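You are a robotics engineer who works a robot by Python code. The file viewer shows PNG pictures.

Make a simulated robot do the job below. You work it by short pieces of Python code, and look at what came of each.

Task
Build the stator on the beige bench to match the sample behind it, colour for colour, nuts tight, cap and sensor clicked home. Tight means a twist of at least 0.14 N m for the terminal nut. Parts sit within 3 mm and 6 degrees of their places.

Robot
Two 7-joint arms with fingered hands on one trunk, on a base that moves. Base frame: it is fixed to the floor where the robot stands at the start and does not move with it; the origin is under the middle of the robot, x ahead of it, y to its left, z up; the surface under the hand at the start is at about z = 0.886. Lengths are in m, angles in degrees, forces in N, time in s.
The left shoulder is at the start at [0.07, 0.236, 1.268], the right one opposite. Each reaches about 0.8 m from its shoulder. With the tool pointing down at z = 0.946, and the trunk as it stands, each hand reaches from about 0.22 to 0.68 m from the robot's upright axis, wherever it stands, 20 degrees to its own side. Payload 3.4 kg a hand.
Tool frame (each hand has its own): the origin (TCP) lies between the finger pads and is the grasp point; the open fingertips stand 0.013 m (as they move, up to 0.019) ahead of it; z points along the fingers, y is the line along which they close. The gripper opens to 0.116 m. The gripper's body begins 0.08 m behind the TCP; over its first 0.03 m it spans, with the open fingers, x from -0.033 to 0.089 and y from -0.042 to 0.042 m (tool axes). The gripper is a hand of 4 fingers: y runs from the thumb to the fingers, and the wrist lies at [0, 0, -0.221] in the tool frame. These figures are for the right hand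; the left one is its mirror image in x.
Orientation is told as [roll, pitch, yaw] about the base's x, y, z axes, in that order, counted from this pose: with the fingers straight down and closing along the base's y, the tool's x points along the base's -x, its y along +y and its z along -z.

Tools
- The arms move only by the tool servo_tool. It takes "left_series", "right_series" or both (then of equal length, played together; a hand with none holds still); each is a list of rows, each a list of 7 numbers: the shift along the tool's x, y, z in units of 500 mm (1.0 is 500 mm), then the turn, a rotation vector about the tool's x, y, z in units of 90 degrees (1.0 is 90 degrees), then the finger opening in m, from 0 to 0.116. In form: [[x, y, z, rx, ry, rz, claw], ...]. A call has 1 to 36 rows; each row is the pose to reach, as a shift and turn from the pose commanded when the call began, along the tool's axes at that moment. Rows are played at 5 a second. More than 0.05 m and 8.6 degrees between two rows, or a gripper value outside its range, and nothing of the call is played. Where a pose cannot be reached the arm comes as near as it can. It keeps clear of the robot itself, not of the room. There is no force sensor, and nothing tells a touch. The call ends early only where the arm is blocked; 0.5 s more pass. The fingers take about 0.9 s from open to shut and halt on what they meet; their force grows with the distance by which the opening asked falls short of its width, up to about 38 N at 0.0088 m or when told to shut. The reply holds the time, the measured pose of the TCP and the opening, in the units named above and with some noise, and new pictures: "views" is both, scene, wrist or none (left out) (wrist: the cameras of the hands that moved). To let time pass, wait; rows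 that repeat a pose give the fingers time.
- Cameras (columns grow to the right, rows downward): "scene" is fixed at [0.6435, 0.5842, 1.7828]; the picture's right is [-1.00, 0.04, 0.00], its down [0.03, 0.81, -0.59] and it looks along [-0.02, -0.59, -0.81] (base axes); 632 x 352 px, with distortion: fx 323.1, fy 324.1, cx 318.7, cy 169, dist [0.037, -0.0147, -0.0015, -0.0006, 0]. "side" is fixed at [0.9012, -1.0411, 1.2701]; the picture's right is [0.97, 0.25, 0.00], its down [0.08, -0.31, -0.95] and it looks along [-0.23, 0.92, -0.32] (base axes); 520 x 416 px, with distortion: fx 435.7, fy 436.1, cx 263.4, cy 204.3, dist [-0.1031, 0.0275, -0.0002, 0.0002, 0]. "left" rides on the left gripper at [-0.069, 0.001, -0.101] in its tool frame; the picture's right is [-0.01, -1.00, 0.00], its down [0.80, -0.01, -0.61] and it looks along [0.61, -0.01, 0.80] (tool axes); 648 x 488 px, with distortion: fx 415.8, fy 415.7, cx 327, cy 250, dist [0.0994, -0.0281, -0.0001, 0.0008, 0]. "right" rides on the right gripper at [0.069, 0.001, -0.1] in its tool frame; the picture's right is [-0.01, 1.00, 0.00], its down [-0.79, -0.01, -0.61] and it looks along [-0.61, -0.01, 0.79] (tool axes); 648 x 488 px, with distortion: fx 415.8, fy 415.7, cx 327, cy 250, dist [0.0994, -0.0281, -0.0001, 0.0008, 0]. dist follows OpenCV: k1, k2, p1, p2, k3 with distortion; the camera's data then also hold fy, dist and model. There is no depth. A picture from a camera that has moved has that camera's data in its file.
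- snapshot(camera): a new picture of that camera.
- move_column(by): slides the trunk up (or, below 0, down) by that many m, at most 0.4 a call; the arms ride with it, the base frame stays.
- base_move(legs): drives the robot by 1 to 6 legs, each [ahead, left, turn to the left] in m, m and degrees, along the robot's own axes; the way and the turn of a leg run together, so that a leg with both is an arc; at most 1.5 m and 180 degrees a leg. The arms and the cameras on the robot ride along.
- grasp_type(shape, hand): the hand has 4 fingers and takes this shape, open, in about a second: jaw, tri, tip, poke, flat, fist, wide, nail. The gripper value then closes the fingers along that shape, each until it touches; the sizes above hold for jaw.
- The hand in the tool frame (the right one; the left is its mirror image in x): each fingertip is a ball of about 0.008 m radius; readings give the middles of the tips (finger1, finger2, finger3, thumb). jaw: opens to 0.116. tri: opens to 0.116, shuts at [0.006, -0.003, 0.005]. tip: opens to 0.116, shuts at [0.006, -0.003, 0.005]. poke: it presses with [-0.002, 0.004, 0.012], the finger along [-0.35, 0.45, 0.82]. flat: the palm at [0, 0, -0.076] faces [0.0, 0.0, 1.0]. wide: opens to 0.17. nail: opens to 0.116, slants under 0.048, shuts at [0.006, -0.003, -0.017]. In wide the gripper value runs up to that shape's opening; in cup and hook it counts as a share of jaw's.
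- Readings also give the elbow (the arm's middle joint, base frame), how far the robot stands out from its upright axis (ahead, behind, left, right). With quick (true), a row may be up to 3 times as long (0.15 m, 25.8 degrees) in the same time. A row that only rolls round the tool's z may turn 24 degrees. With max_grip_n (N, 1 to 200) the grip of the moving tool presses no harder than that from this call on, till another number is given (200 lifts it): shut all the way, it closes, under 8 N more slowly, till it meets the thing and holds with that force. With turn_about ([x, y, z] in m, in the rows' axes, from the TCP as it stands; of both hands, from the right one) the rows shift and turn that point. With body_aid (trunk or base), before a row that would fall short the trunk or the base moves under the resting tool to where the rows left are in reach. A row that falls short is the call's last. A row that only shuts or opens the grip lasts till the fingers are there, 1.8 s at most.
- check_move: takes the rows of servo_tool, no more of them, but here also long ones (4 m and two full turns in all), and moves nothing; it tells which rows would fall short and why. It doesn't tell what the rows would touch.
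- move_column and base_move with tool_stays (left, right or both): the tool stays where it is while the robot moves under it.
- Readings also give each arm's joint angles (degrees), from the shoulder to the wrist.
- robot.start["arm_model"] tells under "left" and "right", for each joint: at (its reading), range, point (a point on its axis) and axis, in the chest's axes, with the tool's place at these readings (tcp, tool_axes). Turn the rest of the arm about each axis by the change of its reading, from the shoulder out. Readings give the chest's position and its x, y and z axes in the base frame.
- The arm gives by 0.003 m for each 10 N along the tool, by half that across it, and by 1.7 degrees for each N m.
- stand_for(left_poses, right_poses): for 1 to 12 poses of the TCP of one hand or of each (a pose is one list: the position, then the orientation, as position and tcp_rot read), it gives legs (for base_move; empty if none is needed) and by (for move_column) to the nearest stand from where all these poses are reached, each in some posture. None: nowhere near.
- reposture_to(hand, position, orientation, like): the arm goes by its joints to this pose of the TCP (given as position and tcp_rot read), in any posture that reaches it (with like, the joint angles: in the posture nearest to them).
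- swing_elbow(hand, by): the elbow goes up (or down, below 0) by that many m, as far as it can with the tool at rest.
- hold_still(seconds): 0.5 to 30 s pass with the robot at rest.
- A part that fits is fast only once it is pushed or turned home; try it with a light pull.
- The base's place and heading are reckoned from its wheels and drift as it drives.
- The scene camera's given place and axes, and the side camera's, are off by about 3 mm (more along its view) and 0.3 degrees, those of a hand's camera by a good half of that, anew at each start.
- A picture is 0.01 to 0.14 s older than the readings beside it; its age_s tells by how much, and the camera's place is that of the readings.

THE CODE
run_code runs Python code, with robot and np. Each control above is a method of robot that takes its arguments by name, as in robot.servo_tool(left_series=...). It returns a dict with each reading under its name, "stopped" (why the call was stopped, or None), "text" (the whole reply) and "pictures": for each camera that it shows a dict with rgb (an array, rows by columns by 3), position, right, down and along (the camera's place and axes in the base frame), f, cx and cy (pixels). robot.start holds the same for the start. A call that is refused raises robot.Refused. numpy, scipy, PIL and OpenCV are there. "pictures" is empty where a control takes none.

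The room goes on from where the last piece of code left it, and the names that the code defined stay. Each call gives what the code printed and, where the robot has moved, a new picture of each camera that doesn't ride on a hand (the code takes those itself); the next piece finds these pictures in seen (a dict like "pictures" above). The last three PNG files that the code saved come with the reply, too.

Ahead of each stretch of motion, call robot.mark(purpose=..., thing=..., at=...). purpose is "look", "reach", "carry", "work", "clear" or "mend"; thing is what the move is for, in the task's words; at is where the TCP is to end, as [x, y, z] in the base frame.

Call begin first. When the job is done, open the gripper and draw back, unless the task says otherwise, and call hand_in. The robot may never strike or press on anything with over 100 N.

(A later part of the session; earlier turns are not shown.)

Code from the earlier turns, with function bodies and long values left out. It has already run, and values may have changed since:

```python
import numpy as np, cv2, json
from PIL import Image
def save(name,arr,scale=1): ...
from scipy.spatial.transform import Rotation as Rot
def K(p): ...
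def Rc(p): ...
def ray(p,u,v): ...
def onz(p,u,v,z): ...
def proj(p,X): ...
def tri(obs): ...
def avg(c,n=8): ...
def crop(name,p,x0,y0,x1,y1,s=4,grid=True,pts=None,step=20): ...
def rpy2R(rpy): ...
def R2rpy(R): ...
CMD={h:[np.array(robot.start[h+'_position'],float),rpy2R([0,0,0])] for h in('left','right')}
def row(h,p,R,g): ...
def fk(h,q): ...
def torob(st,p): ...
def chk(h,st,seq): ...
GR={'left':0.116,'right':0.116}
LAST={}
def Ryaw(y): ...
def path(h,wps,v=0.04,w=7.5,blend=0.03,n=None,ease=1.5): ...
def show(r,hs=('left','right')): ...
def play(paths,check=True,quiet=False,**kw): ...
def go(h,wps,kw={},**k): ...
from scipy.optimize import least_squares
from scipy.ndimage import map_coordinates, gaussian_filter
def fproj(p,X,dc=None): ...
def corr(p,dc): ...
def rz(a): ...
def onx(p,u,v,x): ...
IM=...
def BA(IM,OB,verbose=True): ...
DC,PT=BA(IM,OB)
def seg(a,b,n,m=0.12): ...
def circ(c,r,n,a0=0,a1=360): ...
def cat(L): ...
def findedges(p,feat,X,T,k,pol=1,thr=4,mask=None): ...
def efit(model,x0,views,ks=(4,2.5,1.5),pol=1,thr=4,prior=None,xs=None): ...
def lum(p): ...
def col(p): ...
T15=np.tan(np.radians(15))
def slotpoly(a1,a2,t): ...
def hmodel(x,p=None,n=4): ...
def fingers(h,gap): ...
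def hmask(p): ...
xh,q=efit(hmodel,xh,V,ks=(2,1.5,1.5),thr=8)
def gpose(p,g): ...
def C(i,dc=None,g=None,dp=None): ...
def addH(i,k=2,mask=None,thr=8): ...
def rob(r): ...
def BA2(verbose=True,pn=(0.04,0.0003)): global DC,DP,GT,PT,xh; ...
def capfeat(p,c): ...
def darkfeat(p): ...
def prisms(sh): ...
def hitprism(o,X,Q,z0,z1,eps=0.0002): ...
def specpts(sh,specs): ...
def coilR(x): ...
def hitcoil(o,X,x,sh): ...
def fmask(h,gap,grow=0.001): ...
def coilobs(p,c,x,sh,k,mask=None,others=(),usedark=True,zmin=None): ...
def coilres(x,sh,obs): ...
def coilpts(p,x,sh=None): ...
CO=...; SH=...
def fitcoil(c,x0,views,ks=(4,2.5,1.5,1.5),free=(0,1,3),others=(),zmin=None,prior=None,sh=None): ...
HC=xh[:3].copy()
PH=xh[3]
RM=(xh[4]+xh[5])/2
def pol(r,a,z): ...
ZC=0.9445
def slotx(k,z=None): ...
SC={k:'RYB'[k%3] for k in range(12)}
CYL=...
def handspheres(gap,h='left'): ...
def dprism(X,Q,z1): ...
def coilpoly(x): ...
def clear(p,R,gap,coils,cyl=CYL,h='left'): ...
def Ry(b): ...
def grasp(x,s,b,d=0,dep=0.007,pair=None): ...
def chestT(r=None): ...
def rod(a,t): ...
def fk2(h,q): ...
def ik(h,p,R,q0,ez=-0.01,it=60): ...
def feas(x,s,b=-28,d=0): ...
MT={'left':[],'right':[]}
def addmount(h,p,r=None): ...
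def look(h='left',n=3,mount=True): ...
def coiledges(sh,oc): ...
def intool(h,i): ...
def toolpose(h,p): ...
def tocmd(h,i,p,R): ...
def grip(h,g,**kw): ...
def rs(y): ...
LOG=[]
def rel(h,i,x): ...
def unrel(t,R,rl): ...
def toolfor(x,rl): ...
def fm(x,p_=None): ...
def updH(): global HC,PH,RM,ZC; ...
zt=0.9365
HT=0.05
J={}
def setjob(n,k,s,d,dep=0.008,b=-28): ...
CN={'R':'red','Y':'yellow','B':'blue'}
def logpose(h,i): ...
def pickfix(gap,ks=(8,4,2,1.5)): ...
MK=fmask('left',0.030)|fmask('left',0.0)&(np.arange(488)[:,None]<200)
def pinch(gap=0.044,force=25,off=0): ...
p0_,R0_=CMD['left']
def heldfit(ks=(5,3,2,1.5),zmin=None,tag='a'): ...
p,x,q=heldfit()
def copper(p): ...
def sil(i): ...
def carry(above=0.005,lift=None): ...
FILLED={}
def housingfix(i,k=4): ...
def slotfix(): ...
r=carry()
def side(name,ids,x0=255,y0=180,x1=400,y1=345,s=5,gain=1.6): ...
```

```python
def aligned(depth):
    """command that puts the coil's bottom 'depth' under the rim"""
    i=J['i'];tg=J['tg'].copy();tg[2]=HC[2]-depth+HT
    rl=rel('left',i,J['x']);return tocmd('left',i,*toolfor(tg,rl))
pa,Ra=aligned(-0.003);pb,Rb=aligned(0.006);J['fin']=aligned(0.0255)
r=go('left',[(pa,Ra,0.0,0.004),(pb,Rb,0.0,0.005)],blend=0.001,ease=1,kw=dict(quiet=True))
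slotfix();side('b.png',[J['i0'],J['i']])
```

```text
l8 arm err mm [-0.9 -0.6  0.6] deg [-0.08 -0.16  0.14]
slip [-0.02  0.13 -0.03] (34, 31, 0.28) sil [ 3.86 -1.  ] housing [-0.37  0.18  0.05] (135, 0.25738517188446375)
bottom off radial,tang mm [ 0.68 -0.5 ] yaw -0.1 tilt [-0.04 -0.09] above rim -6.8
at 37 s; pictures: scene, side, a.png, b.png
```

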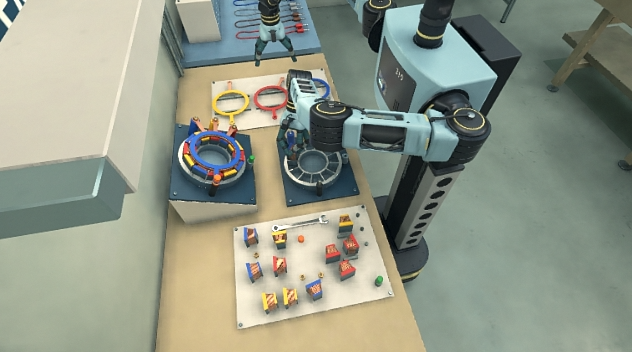

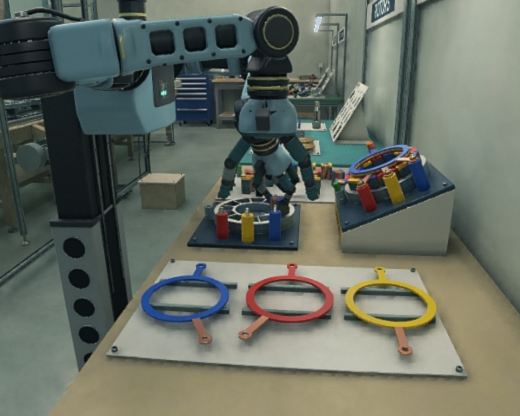

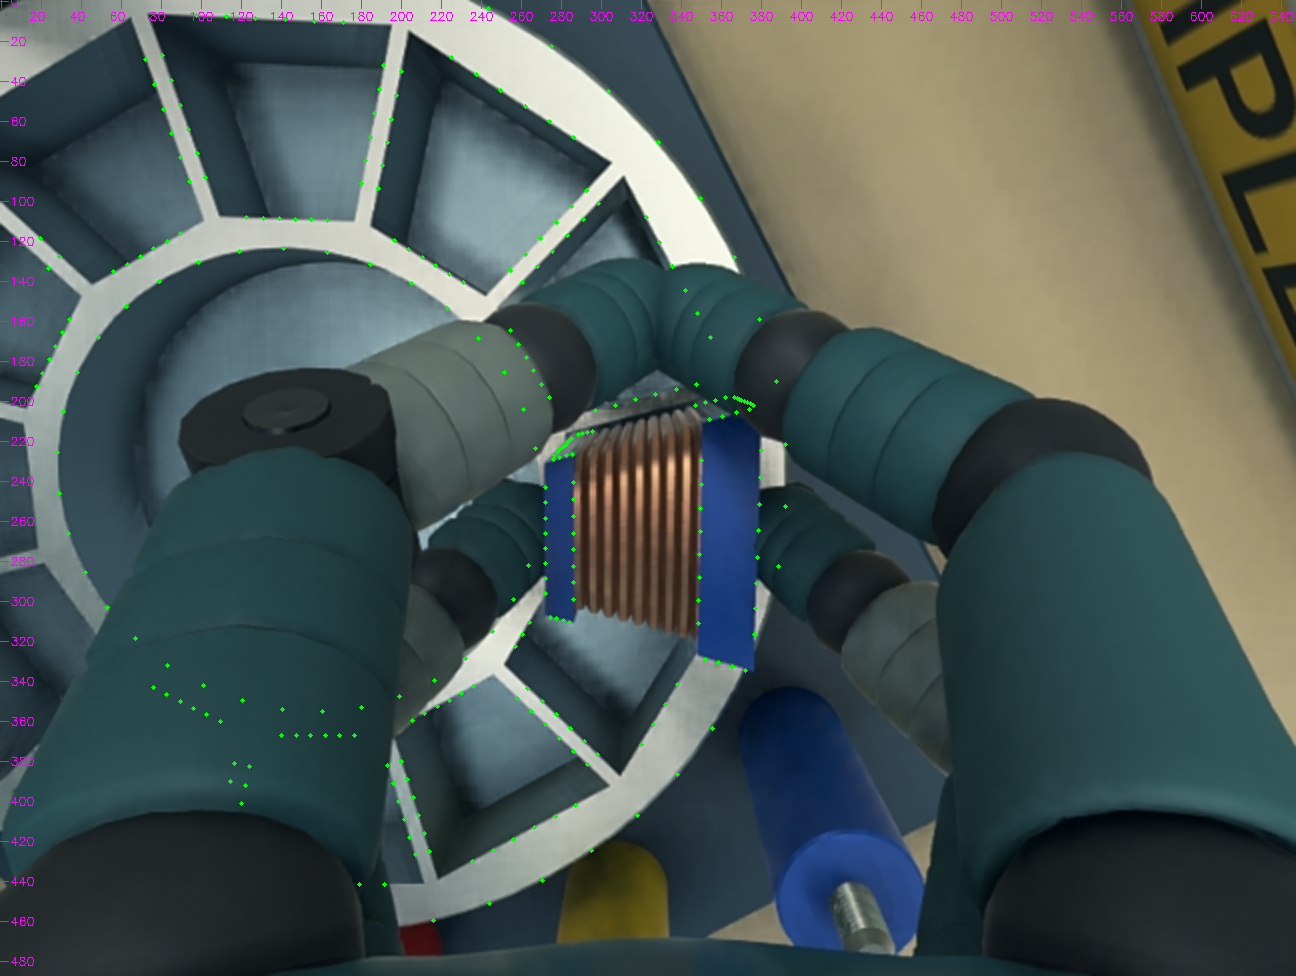

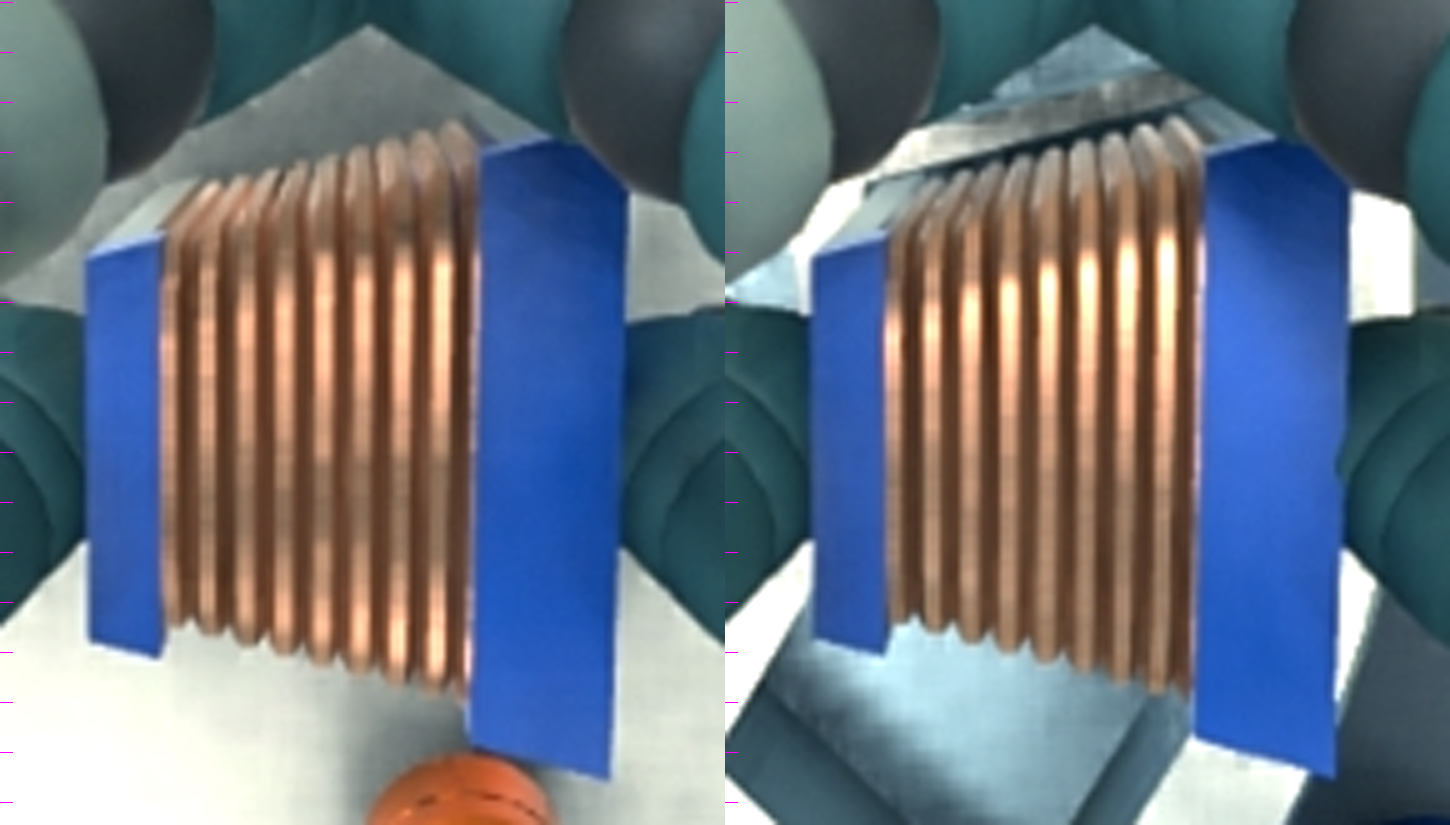

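```python
RAW={}
def hvis(i,h='left',extra=None):
    p=C(i);t,R=toolpose(h,IM[i][1]);o=p['position'];X,T=hmodel(xh,n=6);occ=np.zeros(len(X),bool)
    for y in list(FILLED.values())+([unrel(t,R,J['RL'])] if J.get('held',True) and 'RL' in J else []):
        Rl=coilR(y);Q=coilpoly(np.zeros(6))*1.12;occ|=hitprism((o-y[:3])@Rl,(X-y[:3])@Rl,Q,-0.024 if y[2]<0.95 else -0.052,0.002,0)
    for c,r_,z in CYL: occ|=hitprism(o,X,np.array([c[:2]+(r_+.002)*np.array([np.cos(a),np.sin(a)]) for a in np.arange(8)*np.pi/4]),0.89,z+.002,0)
    Y=(X-o)@Rc(p).T;occ|=np.abs(Y[:,:2]/Y[:,2:]).max(1)>0.95
    return X[~occ],T[~occ]
def resect(i,X,T,mask,feat=None,ks=(4,2,1.5),pol=1,thr=10):
    h=IM[i][0];RAW.setdefault(i,IM[i][1]);IM[i]=(h,RAW[i]);p=C(i);f=lum(p) if feat is None else feat;y=np.zeros(6);sg=np.array([.0015]*3+[.0007]*3)
    for k in ks:
        idx,q,nn=findedges(corr(p,y),f,X,T,k,pol,thr,mask)
        s=least_squares(lambda y:np.concatenate([rob(((fproj(p,X[idx],y)-q[idx])*nn[idx]).sum(1)/0.3)*0.6,y/sg]),y,x_scale=sg);y=s.x
    r=((fproj(p,X[idx],y)-q[idx])*nn[idx]).sum(1);IM[i]=(h,corr(RAW[i],y))
    return y,(len(r),int((np.abs(r)<0.6).sum()),round(float(np.median(np.abs(r))),2))
def slotfix(i=None,pic=True):
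    if i is None: i=look()
    J['i']=i;X,T=hvis(i);y,qh=resect(i,X,T,MK);p=C(i);t,R=logpose('left',i)
    xp=unrel(t,R,J['RL']);x,q=fitcoil(J['n'][0],xp,[(p,MK,False)],ks=(4,2,1.5))
    tg=slotx(J['k']);a=tg[3]
    bot=x[:3]-coilR(x)[:,2]*HT;e=rz(a).T@(bot-tg[:3]);dy=(x[3]-a+180)%360-180
    print('slip',((x-xp)[[0,1,3]]*[1000,1000,1]).round(2),q,'resect',np.degrees(y[:3]).round(2),(y[3:]*1000).round(2),qh)
    print('bottom off radial,tang mm',(e[:2]*1000).round(2),'yaw',dy.round(2),'tilt',np.degrees(x[4:]).round(2),'above rim',((bot[2]-HC[2])*1000).round(1))
    J.update(x=x,tg=tg,e=e,dy=dy,q=q,qh=qh,slip=np.linalg.norm((x-xp)[:2]))
    if pic: crop('a.png',p,0,0,648,488,2,pts=np.concatenate([coilpts(p,x),fproj(p,X)]))
slotfix('l7',False);slotfix('l8',False)
pf,Rf=aligned(0.0255)
r=go('left',[(pf,Rf,0.0,0.008)],ease=1,kw=dict(quiet=True))
slotfix(pic=False)
r=grip('left',0.040);print(r['left_fingertips'])
def seated():
    J['held']=False;FILLED[J['k']]=slotx(J['k']);i=look();mk=fmask('left',GR['left']);X,T=hvis(i);y,qh=resect(i,X,T,mk);p=C(i)
    x,q=fitcoil(J['n'][0],slotx(J['k']),[(p,mk,False)],ks=(5,3,2,1.5),free=(0,1,2,3));e=rz(x[3]).T@(x[:3]-slotx(J['k'])[:3])
    print('seated off r,t,z mm',(e*1000).round(1),'yaw',((x[3]-slotx(J['k'])[3]+180)%360-180).round(1),q,qh);FILLED[J['k']]=x;CO.pop(J['n'],None)
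    return p,x
p,x=seated();crop('a.png',p,0,0,648,488,2,pts=coilpts(p,x))
```

```text
l7 arm err mm [-2.  -0.1 13.2] deg [-0.05 -0.15  0.09]
slip [0.01 0.09 0.18] (34, 29, 0.29) resect [ 0.04 -0.03  0.1 ] [-0.33 -0.51  0.55] (148, 148, 0.13)
bottom off radial,tang mm [-0.93 -0.36] yaw 0.11 tilt [-0.   -0.08] above rim 5.8
l8 arm err mm [-0.4 -1.   0.9] deg [-0.03 -0.15  0.08]
slip [-0.02  0.13 -0.03] (34, 31, 0.28) resect [ 0.04 -0.04  0.05] [ 0.65  0.32 -0.31] (139, 137, 0.15)
bottom off radial,tang mm [ 0.8  -0.54] yaw -0.1 tilt [ 0.01 -0.08] above rim -6.5
l9 arm err mm [ 0.2 -0.8  2.7] deg [-0.13 -0.2  -0.02]
slip [0.03 0.04 0.  ] (35, 30, 0.22) resect [ 0.03  0.06 -0.05] [ 0.62 -0.05 -0.23] (113, 112, 0.17)
bottom off radial,tang mm [0.58 0.22] yaw -0.08 tilt [-0.1  -0.04] above rim -23.7
t 41.8 stopped None
  left [0.7057, -0.0913, 0.9497] [-0.2, -28.0, 68.8] gap 0.04 q [88.9, -17.0, -112.2, 77.1, -99.8, 92.8, 62.2] | cmd [ 0.7057 -0.0902  0.9482] [  0.2 -28.   68.6]
[[-0.0191, 0.0268, 0.0058], [0.0194, 0.0294, 0.0052], [0.0185, -0.029, 0.0048], [-0.0191, -0.0288, 0.0049]]
seated off r,t,z mm [0.4 0.7 2.2] yaw 0.1 (46, 45, 0.12) (132, 132, 0.18)
at 42 s; pictures: scene, side, a.png
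```

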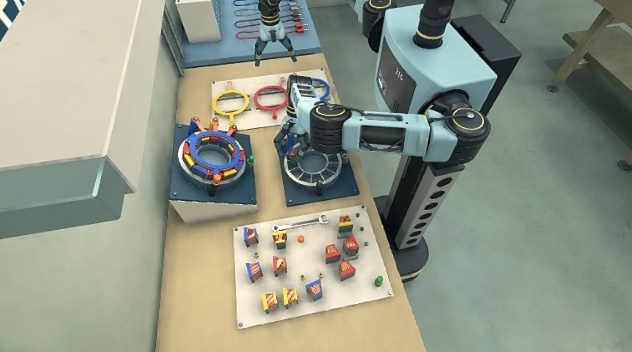

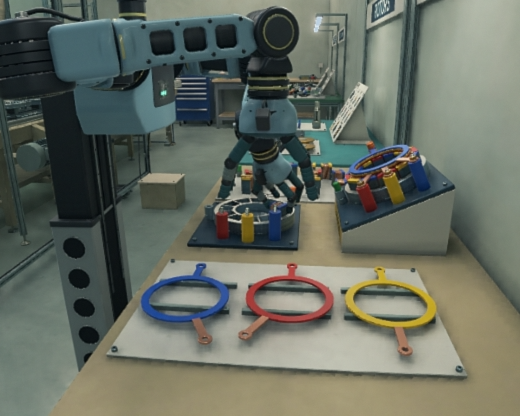

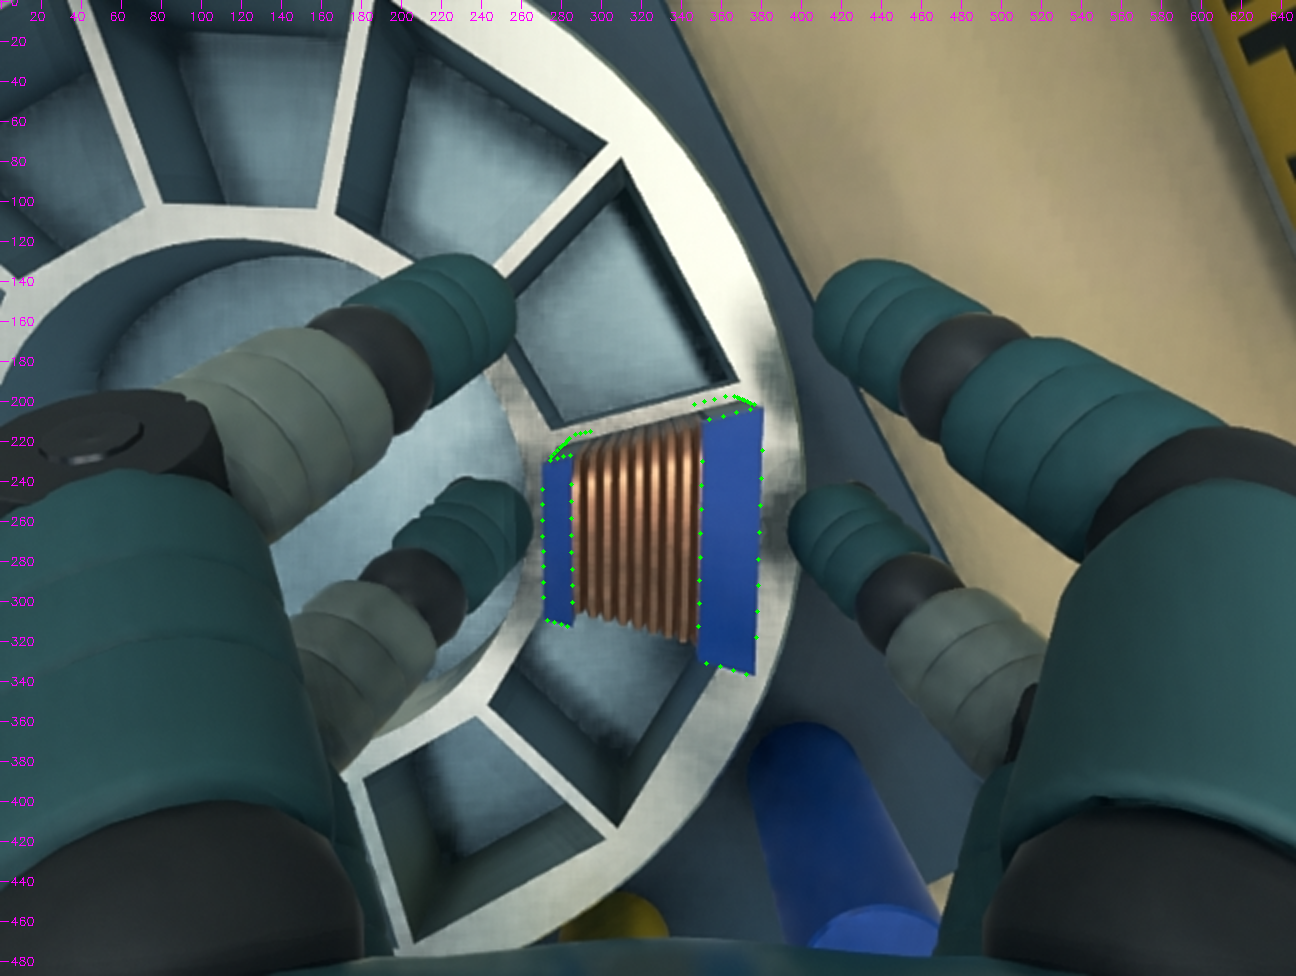

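```python
W4=np.array([PT[k_] for k_ in('p_nr','p_nk','p_fk','p_fb')])
so=[('R0',0,305.9,325.7),('D',0,346.2,221.8),('S',0,245.7,135.3),('R2',0,161.3,353.5),('L2',1,426.7,384.7),('S',1,251.7,198),('S',2,174.7,192.4),('S',3,179.5,125.3),('D',3,444.5,182.7),('R0',3,331.1,481.9)]
def smp(y,X): return (np.atleast_2d(X)-HC)@Rot.from_rotvec(y[:3]).as_matrix().T+y[3:]
def rs(y): return np.concatenate([(fproj(C(i_),smp(y,W4[j]))[0]-(u,v)) for i_,j,u,v in so])
ys=least_squares(rs,[0,-0.38,0,0.93,-0.04,1.0]);print(ys.x.round(4),ys.fun.round(1));YS=ys.x
def unsmp(X): return (X-YS[3:])@Rot.from_rotvec(YS[:3]).as_matrix()+HC
def polar(X): d_=X-HC;return np.round([np.hypot(*d_[:2]),np.degrees(np.arctan2(d_[1],d_[0]))-PH,X[2]],4)
print('sensor top',polar(unsmp(PT['s_sens'])))
print('cap top',polar(unsmp(tri([(C('S'),216.7,176.8),(C('D'),369.7,142.3)])[0])))
def zon(i_,u,v,r_,a_):
    zs=np.arange(0.92,0.99,0.0001);X=smp(YS,np.array([pol(r_,a_,z) for z in zs]));e=np.linalg.norm(fproj(C(i_),X)-(u,v),axis=1);return zs[e.argmin()].round(4),e.min().round(1)
print('sensor',zon('D',335.3,182.7,.112,180),zon('R0',426.7,334.2,.112,180),zon('R2',194.5,483.5,.112,180),'cap',zon('D',369.7,142.3,.114,90),zon('S',216.7,176.8,.114,90))
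pts=[]
for k_ in range(12):
    for Q in prisms(SH)[:2]:
        Q3=np.c_[Q,np.zeros(4)]@rz(PH+30*k_).T+pol(RM,30*k_,0.946)
        pts+=[seg(Q3[a_],Q3[(a_+1)%4],5,0)[0] for a_ in range(4)]
pts.append(circ(HC,xh[8],60)[0]);pts.append(circ(HC,xh[7],40)[0]);pts=smp(YS,np.concatenate(pts))
crop('a.png',C('R0'),300,300,540,488,6,pts=fproj(C('R0'),pts));crop('b.png',C('D'),325,135,445,220,12,pts=fproj(C('D'),pts[-100:-40]),step=10)
for k_ in range(12):
    o=[]
    for i_ in('S','R0'):
        for r_ in(0.081,0.0545):
            u,v=fproj(C(i_),smp(YS,pol(r_,30*k_+7,0.945)))[0]
            o.append(IM[i_][1]['rgb'][min(int(round(v)),487),int(round(u))].tolist())
    print(k_,SC[k_],o)
```

```text
[ 0.0636 -0.4293  0.0008  0.9357 -0.0336  1.0165] [-0.  -0.  -0.3 -0.5  0.1  0.2  0.2 -0.4 -0.   0.1 -0.1 -0.1 -0.4  0.5 -0.5 -0.2  0.2 -0.3  0.1 -0. ]
sensor top [   0.112  -180.1172    0.9421]
cap top [ 0.1133 89.5403  0.9737]
sensor (np.float64(0.942), np.float64(0.0)) (np.float64(0.9425), np.float64(0.2)) (np.float64(0.9422), np.float64(0.0)) cap (np.float64(0.9735), np.float64(0.5)) (np.float64(0.9744), np.float64(0.3))
0 R [[243, 91, 83], [114, 116, 176], [34, 29, 38], [137, 44, 41]]
1 Y [[255, 244, 92], [78, 133, 216], [19, 34, 34], [153, 126, 33]]
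2 B [[72, 116, 201], [73, 134, 228], [21, 25, 24], [44, 74, 134]]
3 R [[178, 112, 119], [65, 126, 221], [19, 35, 34], [142, 58, 56]]
4 Y [[255, 225, 78], [75, 124, 192], [205, 171, 59], [175, 159, 110]]
5 B [[70, 107, 188], [52, 83, 138], [68, 100, 164], [68, 107, 172]]
6 R [[189, 85, 103], [165, 82, 71], [190, 78, 72], [71, 110, 179]]
7 Y [[208, 212, 192], [250, 212, 123], [210, 176, 63], [68, 108, 177]]
8 B [[69, 116, 204], [56, 79, 136], [219, 170, 132], [56, 90, 155]]
9 R [[117, 119, 178], [150, 51, 44], [202, 150, 113], [151, 61, 58]]
10 Y [[238, 229, 170], [239, 200, 97], [190, 141, 109], [191, 156, 52]]
11 B [[86, 126, 204], [109, 116, 169], [46, 95, 172], [40, 70, 130]]
at 42 s; pictures: a.png, b.png
```

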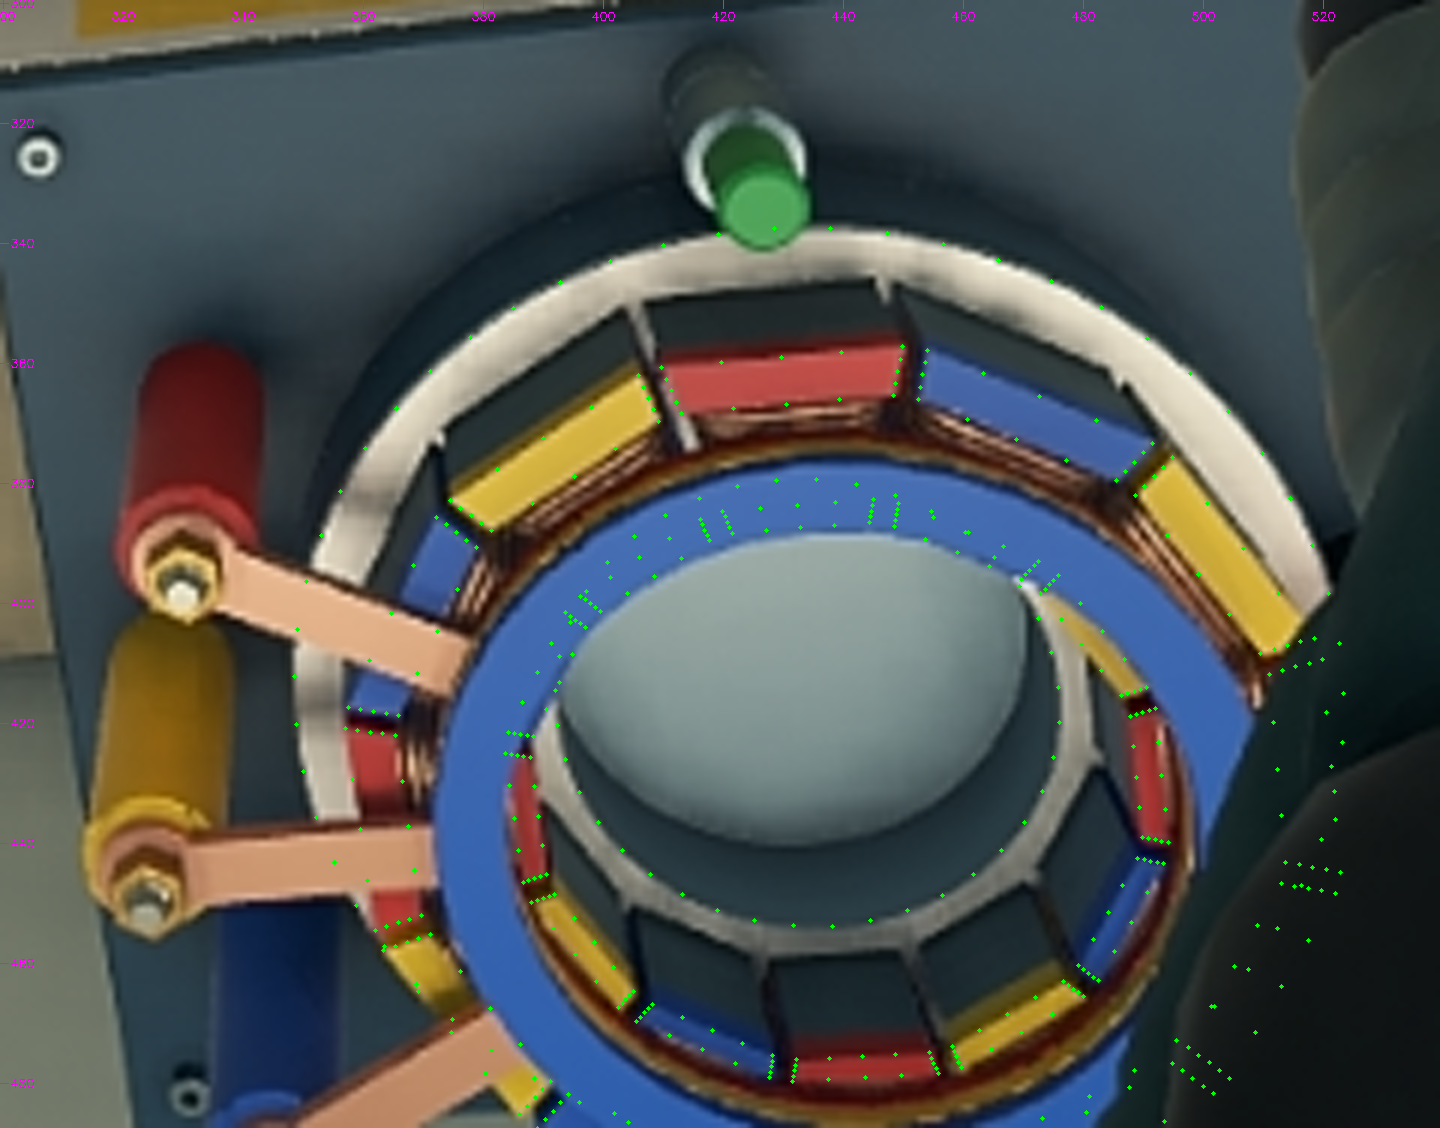

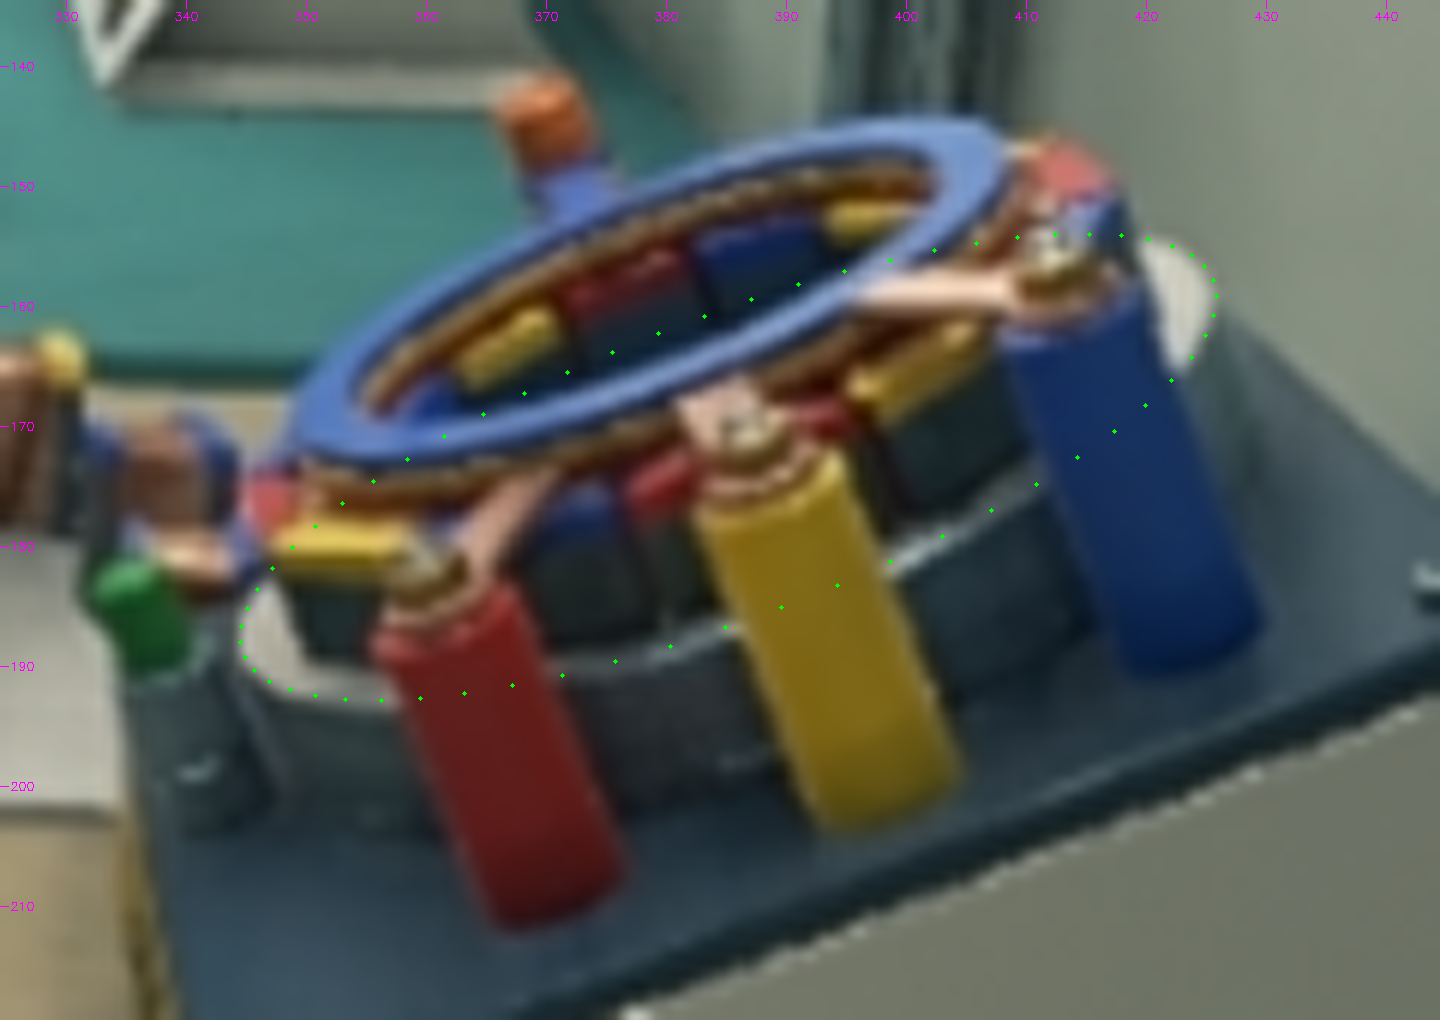

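```python
ZC=HC[2]-0.024+HT
CYL=[(pol(.124,-118,0),.013,.946),(pol(.124,-90,0),.013,.951),(pol(.124,-62,0),.013,.956),(pol(.124,-118,0),.0035,.960),(pol(.124,-90,0),.0035,.965),(pol(.124,-62,0),.0035,.970),(pol(.114,90,0),.009,.946),(pol(.114,90,0),.0035,.970),(pol(.112,180,0),.01,.924)]
for n_ in CO: CO[n_][2]=zt
def stepgap(pp,g0,g1,z):
    out=[];sw=False
    for p_,R_,g in pp:
        sw=sw or p_[2]>z; out.append((p_,R_,g1 if sw else g0))
    return out
def yawpath(p0,R0_,p1,R1,psi0,psi1):
    """waypoints that turn the planned way round"""
    n=max(1,int(np.ceil(abs(psi1-psi0)/120)));out=[]
    for j in range(1,n): out.append((p0+(p1-p0)*j/n,rz((psi1-psi0)*j/n)@R0_))
    return out+[(p1,R1)]
PSI=[68.6]
def unwrap(psi): return (psi+120)%360-120
def approach(gap=0.044,hov=0.022):
    n=J['n'];pg,Rg,psi=grasp(CO[n],J['s'],J['b'],J['d'],dep=J['dep']);psi=unwrap(psi)
    robot.mark(purpose='reach',thing=CN[n[0]]+' coil',at=list(pg))
    p0,R0_=CMD['left'];g0=GR['left']
    for up in(0.032,0.045,0.055,0.065):
        a=p0+[0,0,up];b=np.array([pg[0],pg[1],max(pg[2]+hov+0.015,a[2]-0.01)])
        wps=[(a,R0_,g0,0.02)]+[(p_,R_,g0) for p_,R_ in yawpath(a,R0_,b,Rg,PSI[0],psi)]+[(pg+[0,0,hov],Rg,g0,0.016)]
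        pp=stepgap(path('left',wps,blend=0.018),g0,gap,p0[2]+up-0.006)
        fine=path('left',wps,blend=0.018,v=0.008,w=3)
        m=min(clear(p_,R_,max(gap,g0),list(CO.values())+list(FILLED.values())) for p_,R_,_ in fine if np.linalg.norm((p_-p0)[:2])>0.002)
        if m>0.005: break
    print('up',up,'clear',round(m,4),'rows',len(pp))
    play({'left':pp},quiet=True);PSI[0]=psi;print('q',LAST['left_joint angles'],'t',LAST['clock'])
    J['gap']=gap
    return pickfix(gap)
setjob('Y4',10,1,-0.006,dep=0.007)
x,q=approach(0.0365)
p=C(J['i']);x3,q3=fitcoil('Y',CO['Y3'],[(p,fmask('left',0.0365),True)],ks=(6,3,2,1.5),others=[x]);print(x3.round(4),q3,CO['Y3'].round(4))
for off in(0,-0.0005,-0.001,-0.0015):
    pg,Rg,_=grasp(x,1,-28,-0.006,dep=0.007);pg=pg+rz(x[3])[:,0]*off
    print(off,clear(pg,Rg,0.0365,[x]),clear(pg,Rg,0.0365,[x3]))
print(LAST['left_fingertips'])
crop('a.png',p,0,0,648,488,2,pts=np.concatenate([coilpts(p,x),coilpts(p,x3)]))
```

```text
up 0.032 clear 0.0092 rows 16
q [102.3, 50.8, -125.7, 96.9, -106.9, 81.7, 43.9] t 45.3
l11 arm err mm [-0.2  0.3  2.7] deg [-0.08  0.3  -0.24]
Y4 [0.7078 0.3544 0.9365 7.2773 0.     0.    ] (57, 51, 0.3) shift [0.5 0.  0.1]
[ 0.7592  0.3627  0.9365 13.5954  0.      0.    ] (24, 21, 0.3) [ 0.7586  0.3627  0.9365 13.8621  0.      0.    ]
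0 0.0018626912410906298 -0.0014116878534148093
-0.0005 0.0013626912410905842 -0.0009609010376838457
-0.001 0.0008626912410906462 -0.0005045221573830999
-0.0015 0.0003626912410906024 -4.347473538835259e-05
[[-0.0188, 0.0274, 0.0048], [0.0189, 0.027, 0.0049], [0.0184, -0.0262, 0.0054], [-0.0195, -0.0263, 0.0045]]
at 45 s; pictures: scene, side, a.png
```

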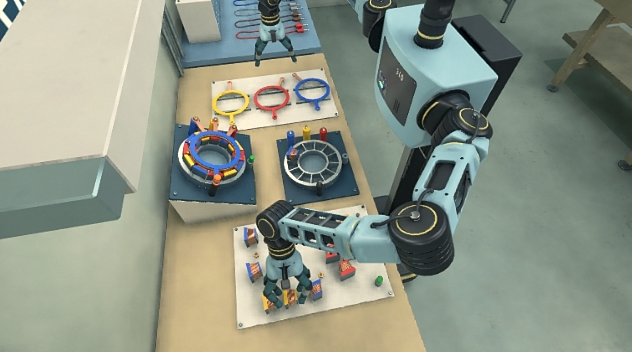

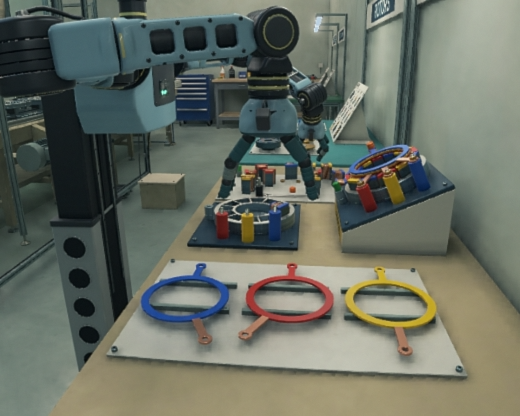

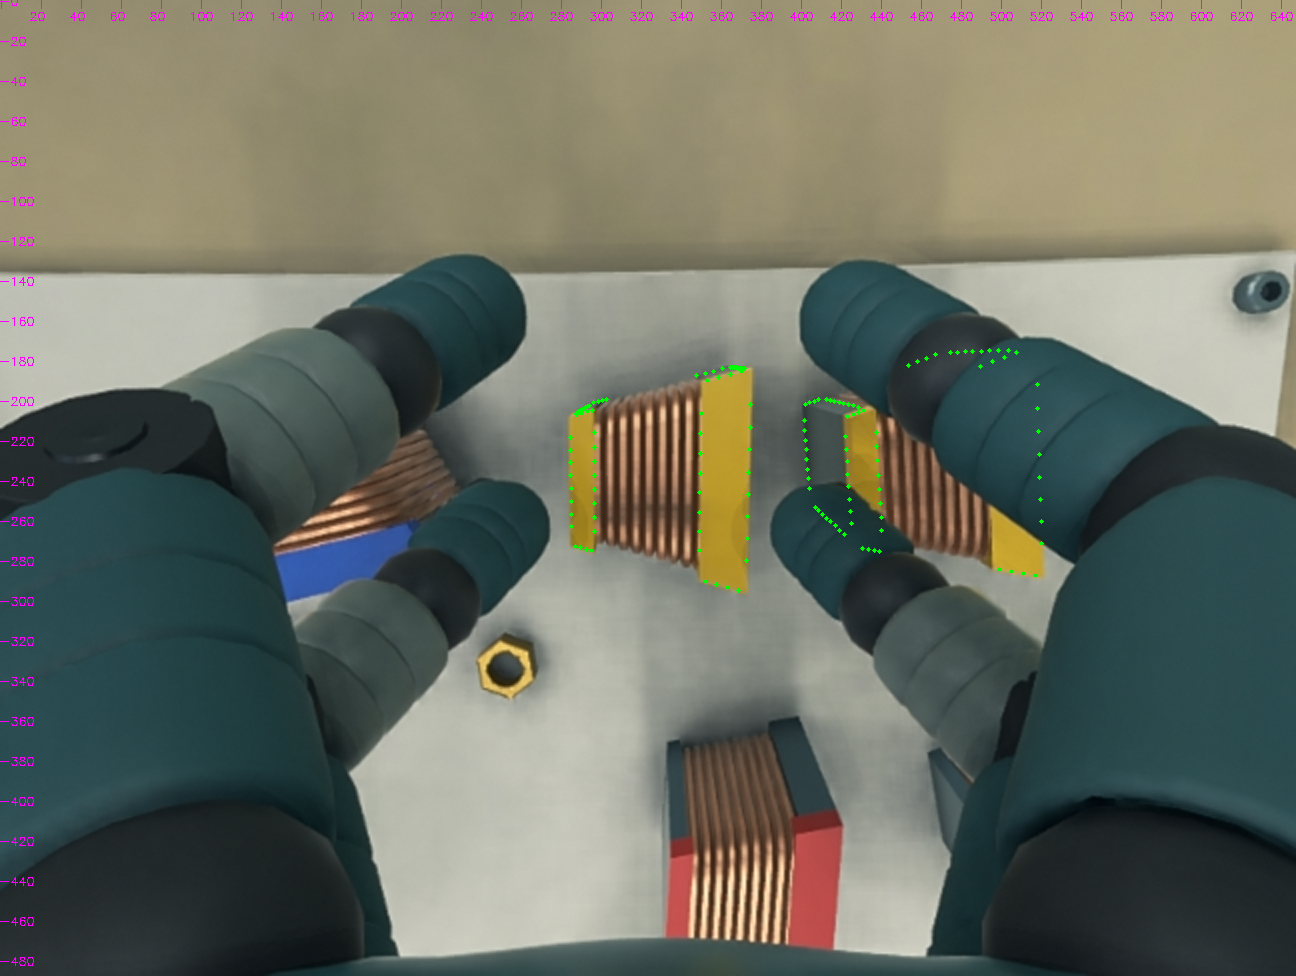

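```python
i=look(mount=False);logpose('left',i);print(IM['l11'][1]['position'],IM[i][1]['position'],LAST['left_position'],CMD['left'][0].round(4))
print(LAST['text'])
for L in LOG: print(L[1] if len(L)==7 else L[0],((L[-3]-L[-5])*1000).round(1),L[-1])
print((np.array(MT['left'])*1000).round(1))
```

```text
l12 arm err mm [-0.2  0.3  2.7] deg [-0.08  0.3  -0.24]
[0.7047 0.3765 1.0884] [0.7047 0.3765 1.0884] [0.707, 0.3624, 0.9671] [0.7062 0.3627 0.9648]
clock: 45.3
left_position: [0.707, 0.3624, 0.9671]
left_tcp_rot: [0.2, -28.0, 96.8]
left_finger_gap: 0.0371
left_shape: tip
left_fingertips: [[-0.0188, 0.0274, 0.0048], [0.0189, 0.027, 0.0049], [0.0184, -0.0262, 0.0054], [-0.0195, -0.0263, 0.0045]]
left_joint angles: [102.3, 50.8, -125.7, 96.9, -106.9, 81.7, 43.9]
left_elbow: [0.4663, 0.3724, 1.2969]
right_position: [0.756, -0.4247, 1.0817]
right_tcp_rot: [-0.2, 0.2, 99.1]
right_finger_gap: 0.1159
right_shape: jaw
right_fingertips: [[0.0192, 0.0665, 0.0058], [-0.0194, 0.0662, 0.0048], [-0.0189, -0.0659, 0.005], [0.0189, -0.0662, 0.0046]]
right_joint angles: [85.6, 93.4, -79.8, 118.9, -87.3, 94.7, 28.9]
right_elbow: [0.494, -0.5863, 1.2775]
left joints allow a turn about the tool's z of: [210.0, -130.0]
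trunk travel left (down, up): [-0.779, 0.161]
robot x, y, heading: [0.3043, -0.1067, 12.3]
stands out: [0.554, 0.263, 0.509, 0.573]
chest position: [0.3099, -0.1067, 1.2744]
chest axes: [[0.977, 0.2131, -0.0024], [-0.2131, 0.977, 0.0006], [0.0025, -0.0001, 1.0]]
l4 [-0.3 -0.2  0.7] [98.4, 44.7, -120.2, 113.4, -106.5, 90.7, 65.9]
l5 [0.4 0.8 0. ] [95.3, 43.0, -121.2, 110.8, -108.9, 88.2, 66.2]
l6 [ 0.6  0.9 -0.3] [97.4, 44.1, -119.9, 112.6, -107.2, 90.4, 65.5]
l7 [-0.9 -0.7  1.4] [92.2, -15.7, -109.0, 80.0, -97.7, 95.8, 62.4]
l8 [-0.9 -0.6  0.6] [90.8, -16.5, -110.2, 78.4, -98.5, 94.7, 62.1]
l7 [-2.  -0.1 13.2] [90.8, -16.5, -110.2, 78.4, -98.5, 94.7, 62.1]
l8 [-0.4 -1.   0.9] [90.8, -16.5, -110.2, 78.4, -98.5, 94.7, 62.1]
l9 [ 0.2 -0.8  2.7] [89.0, -17.0, -112.1, 77.1, -99.7, 93.0, 62.2]
l11 [-0.2  0.3  2.7] [102.3, 50.8, -125.7, 96.9, -106.9, 81.7, 43.9]
l12 [-0.2  0.3  2.7] [102.3, 50.8, -125.7, 96.9, -106.9, 81.7, 43.9]
[[ -68.7    1.5 -100.9    0.8   -1.3    3. ]
 [ -68.7   -0.3  -99.8   -3.5   -2.2    4.9]
 [ -69.     1.8 -100.8    0.4   -1.8    3.7]
 [ -67.9    1.1 -100.3   -0.     2.4    3.2]
 [ -68.4    0.7 -100.9   -2.8    0.2    2.3]
 [ -68.4    1.2 -101.3    0.4   -1.9    3.8]
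 [ -68.6    0.9 -100.9   -4.3   -0.4    3.4]
 [ -69.2   -0.2 -100.3   -3.8   -1.     2.6]
 [ -70.5    0.2  -99.4   -4.1   -0.5    2.4]
 [ -68.1    0.2 -102.3    1.1   -0.7    2.3]
 [ -68.     1.7 -100.8    1.9   -1.     3. ]
 [ -68.2    1.1 -100.1   -2.7    0.8    7. ]
 [ -69.9   -0.5 -100.2   -1.2    2.1    3.3]
 [ -69.5    1.  -100.4   -3.1    0.     3.7]]
at 45 s; pictures: none, as the robot has not moved
```

```python
def pinch(force=25,off=0):
    x=J['x'];CO[J['n']]=x;gap=J['gap']
    pg,Rg,_=grasp(x,J['s'],J['b'],J['d'],dep=J['dep']);pg=pg+rz(x[3])[:,0]*off;pc,Rc_=tocmd('left',J['i'],pg,Rg)
    pc[2]=pg[2]+0.5*(pc[2]-pg[2]-0.0007)
    go('left',[(pc+[0,0,J['dep']+0.006],Rc_,gap),(pc,Rc_,gap)],v=0.008,blend=0.004,ease=1,kw=dict(quiet=True))
    r=grip('left',0.0,max_grip_n=force,quiet=True);print(r['left_finger_gap'],r['left_fingertips'])
    i=look();p=C(i);logpose('left',i)
    x1,q=fitcoil(J['n'][0],x,[(p,MK,False)],ks=(6,3,2,1.5));print('held',x1.round(4),q)
    J['RL']=rel('left',i,x1);J['i']=J['i0']=i;J['held']=True;print('rel',(J['RL'][0]*1000).round(1))
    crop('a.png',p,0,0,648,488,2,pts=coilpts(p,x1));return q
pinch(off=-0.001)
```

```text
0.0099 [[-0.02, 0.0037, 0.0036], [0.0188, 0.0203, 0.0038], [0.0194, -0.0229, 0.0035], [-0.0191, -0.0045, 0.0025]]
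l13 arm err mm [-1.6 -1.2  0.6] deg [-0.11  0.08  0.01]
held [0.7074 0.3538 0.9365 7.1746 0.     0.    ] (30, 28, 0.24)
rel [ 9.2 -2.1  1. ]
at 52 s; pictures: scene, side, a.png
```

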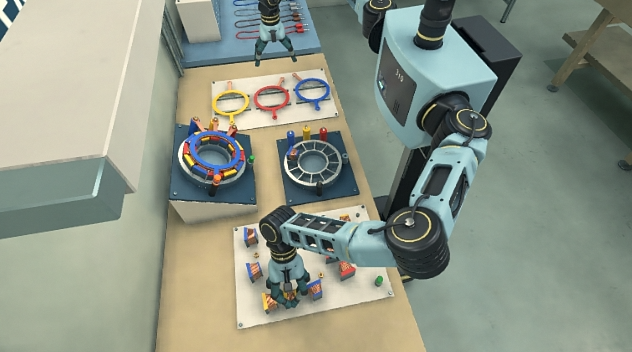

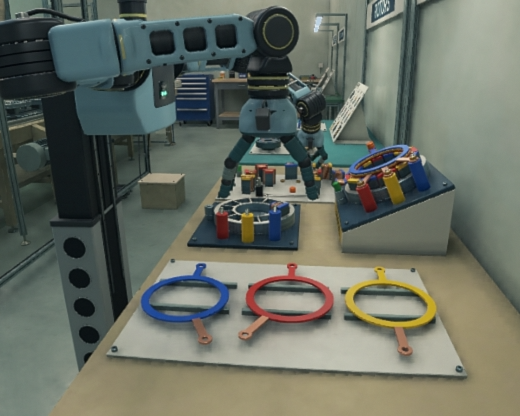

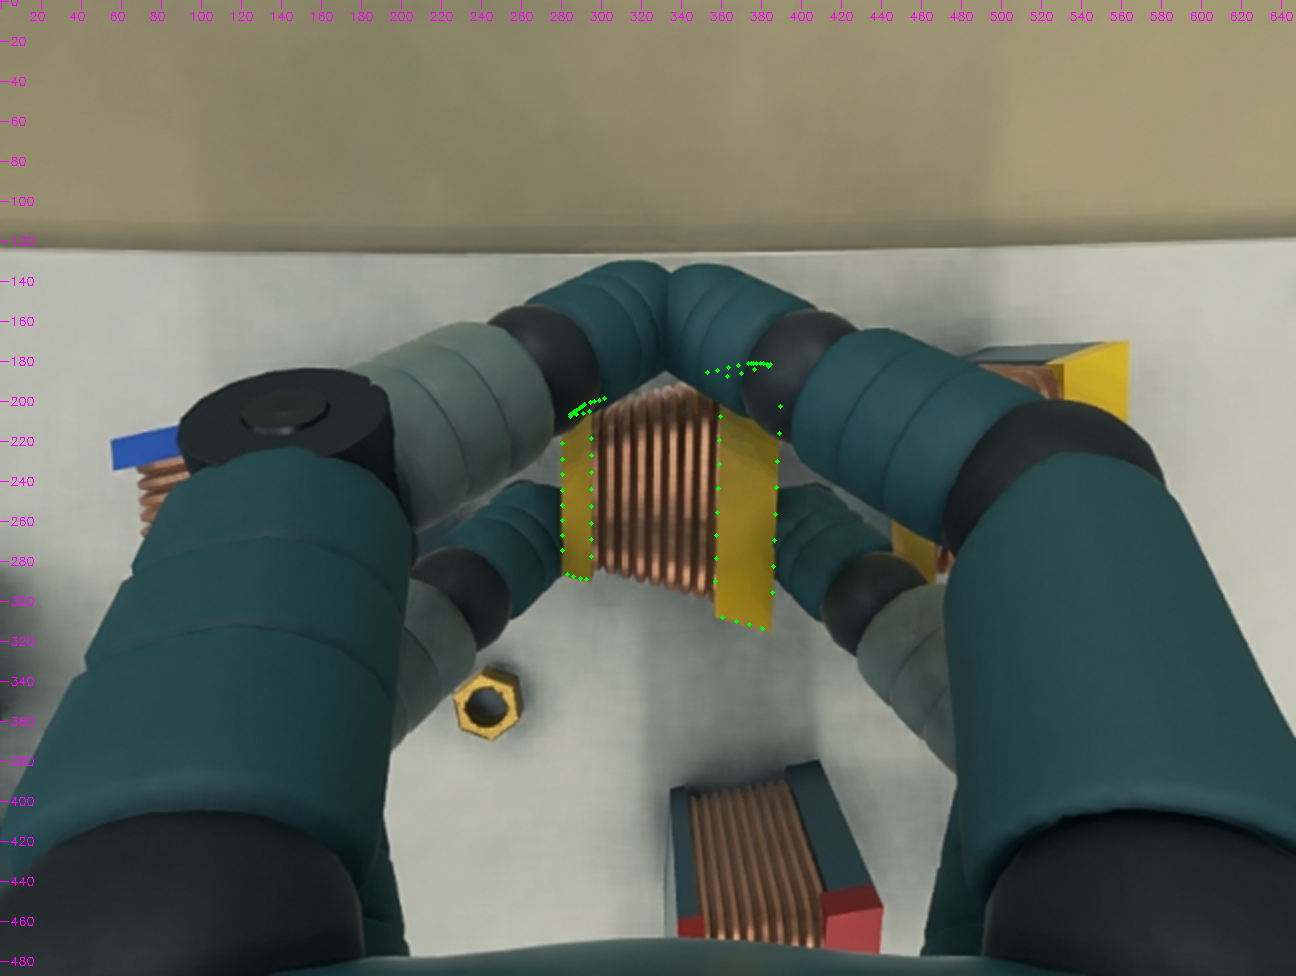

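```python
def carry(above=0.005):
    robot.mark(purpose='carry',thing=CN[J['n'][0]]+' coil to its slot',at=list(toolfor(slotx(J['k']),J['RL'])[0]))
    ph,Rh=toolfor(slotx(J['k'],HC[2]+above+HT),J['RL']);p0,R0_=CMD['left'];psi=unwrap(slotx(J['k'])[3]+90*J['s'])
    a=CO[J['n']][:2];b=slotx(J['k'])[:2];pin=PT['blackpin'][:2];tt=np.clip((pin-a)@(b-a)/((b-a)@(b-a)),0,1);near=np.linalg.norm(a+tt*(b-a)-pin)<0.055
    za=ph[2]-above-HC[2]+(0.986 if near else 0.968)
    A=np.array([p0[0],p0[1],za]);B=np.array([ph[0],ph[1],za])
    # turn about the coil, not about the TCP
    ca=A+R0_@J['RL'][0];cb=B+Rh@J['RL'][0];m=max(1,int(np.ceil(abs(psi-PSI[0])/100)));mid=[]
    for j in range(1,m):
        Rj=rz((psi-PSI[0])*j/m)@R0_;mid.append((ca+(cb-ca)*j/m-Rj@J['RL'][0],Rj,0.0))
    wps=[(A,R0_,0.0,0.025)]+mid+[(B,Rh,0.0),(ph+[0,0,0.006],Rh,0.0,0.016),(ph,Rh,0.0,0.005)]
    pp=path('left',wps,blend=0.018);print('rows',len(pp))
    if len(pp)>36: pp=path('left',wps,blend=0.018,w=8.3,v=0.047,ease=1)
    r=play({'left':pp},quiet=True);PSI[0]=psi;print('q',r['left_joint angles'],'t',r['clock'],r['left_fingertips'])
carry(0.030);slotfix();side('b.png',[J['i0'],J['i']],y0=165,y1=330)
```

```text
rows 19
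q [96.0, -13.9, -105.6, 94.7, -105.2, 92.2, 46.5] t 56.6 [[-0.02, 0.0037, 0.0036], [0.0188, 0.0203, 0.0038], [0.0194, -0.0229, 0.0035], [-0.0191, -0.0045, 0.0025]]
l14 arm err mm [0.2 0.3 1.6] deg [-0.21  0.23 -0.06]
slip [ 0.47  0.03 -0.65] (29, 23, 0.49) resect [0.05 0.02 0.01] [ 0.57 -0.39 -1.34] (153, 153, 0.08)
bottom off radial,tang mm [0.12 0.44] yaw -0.71 tilt [-0.21  0.23] above rim 31.7
at 57 s; pictures: scene, side, a.png, b.png
```

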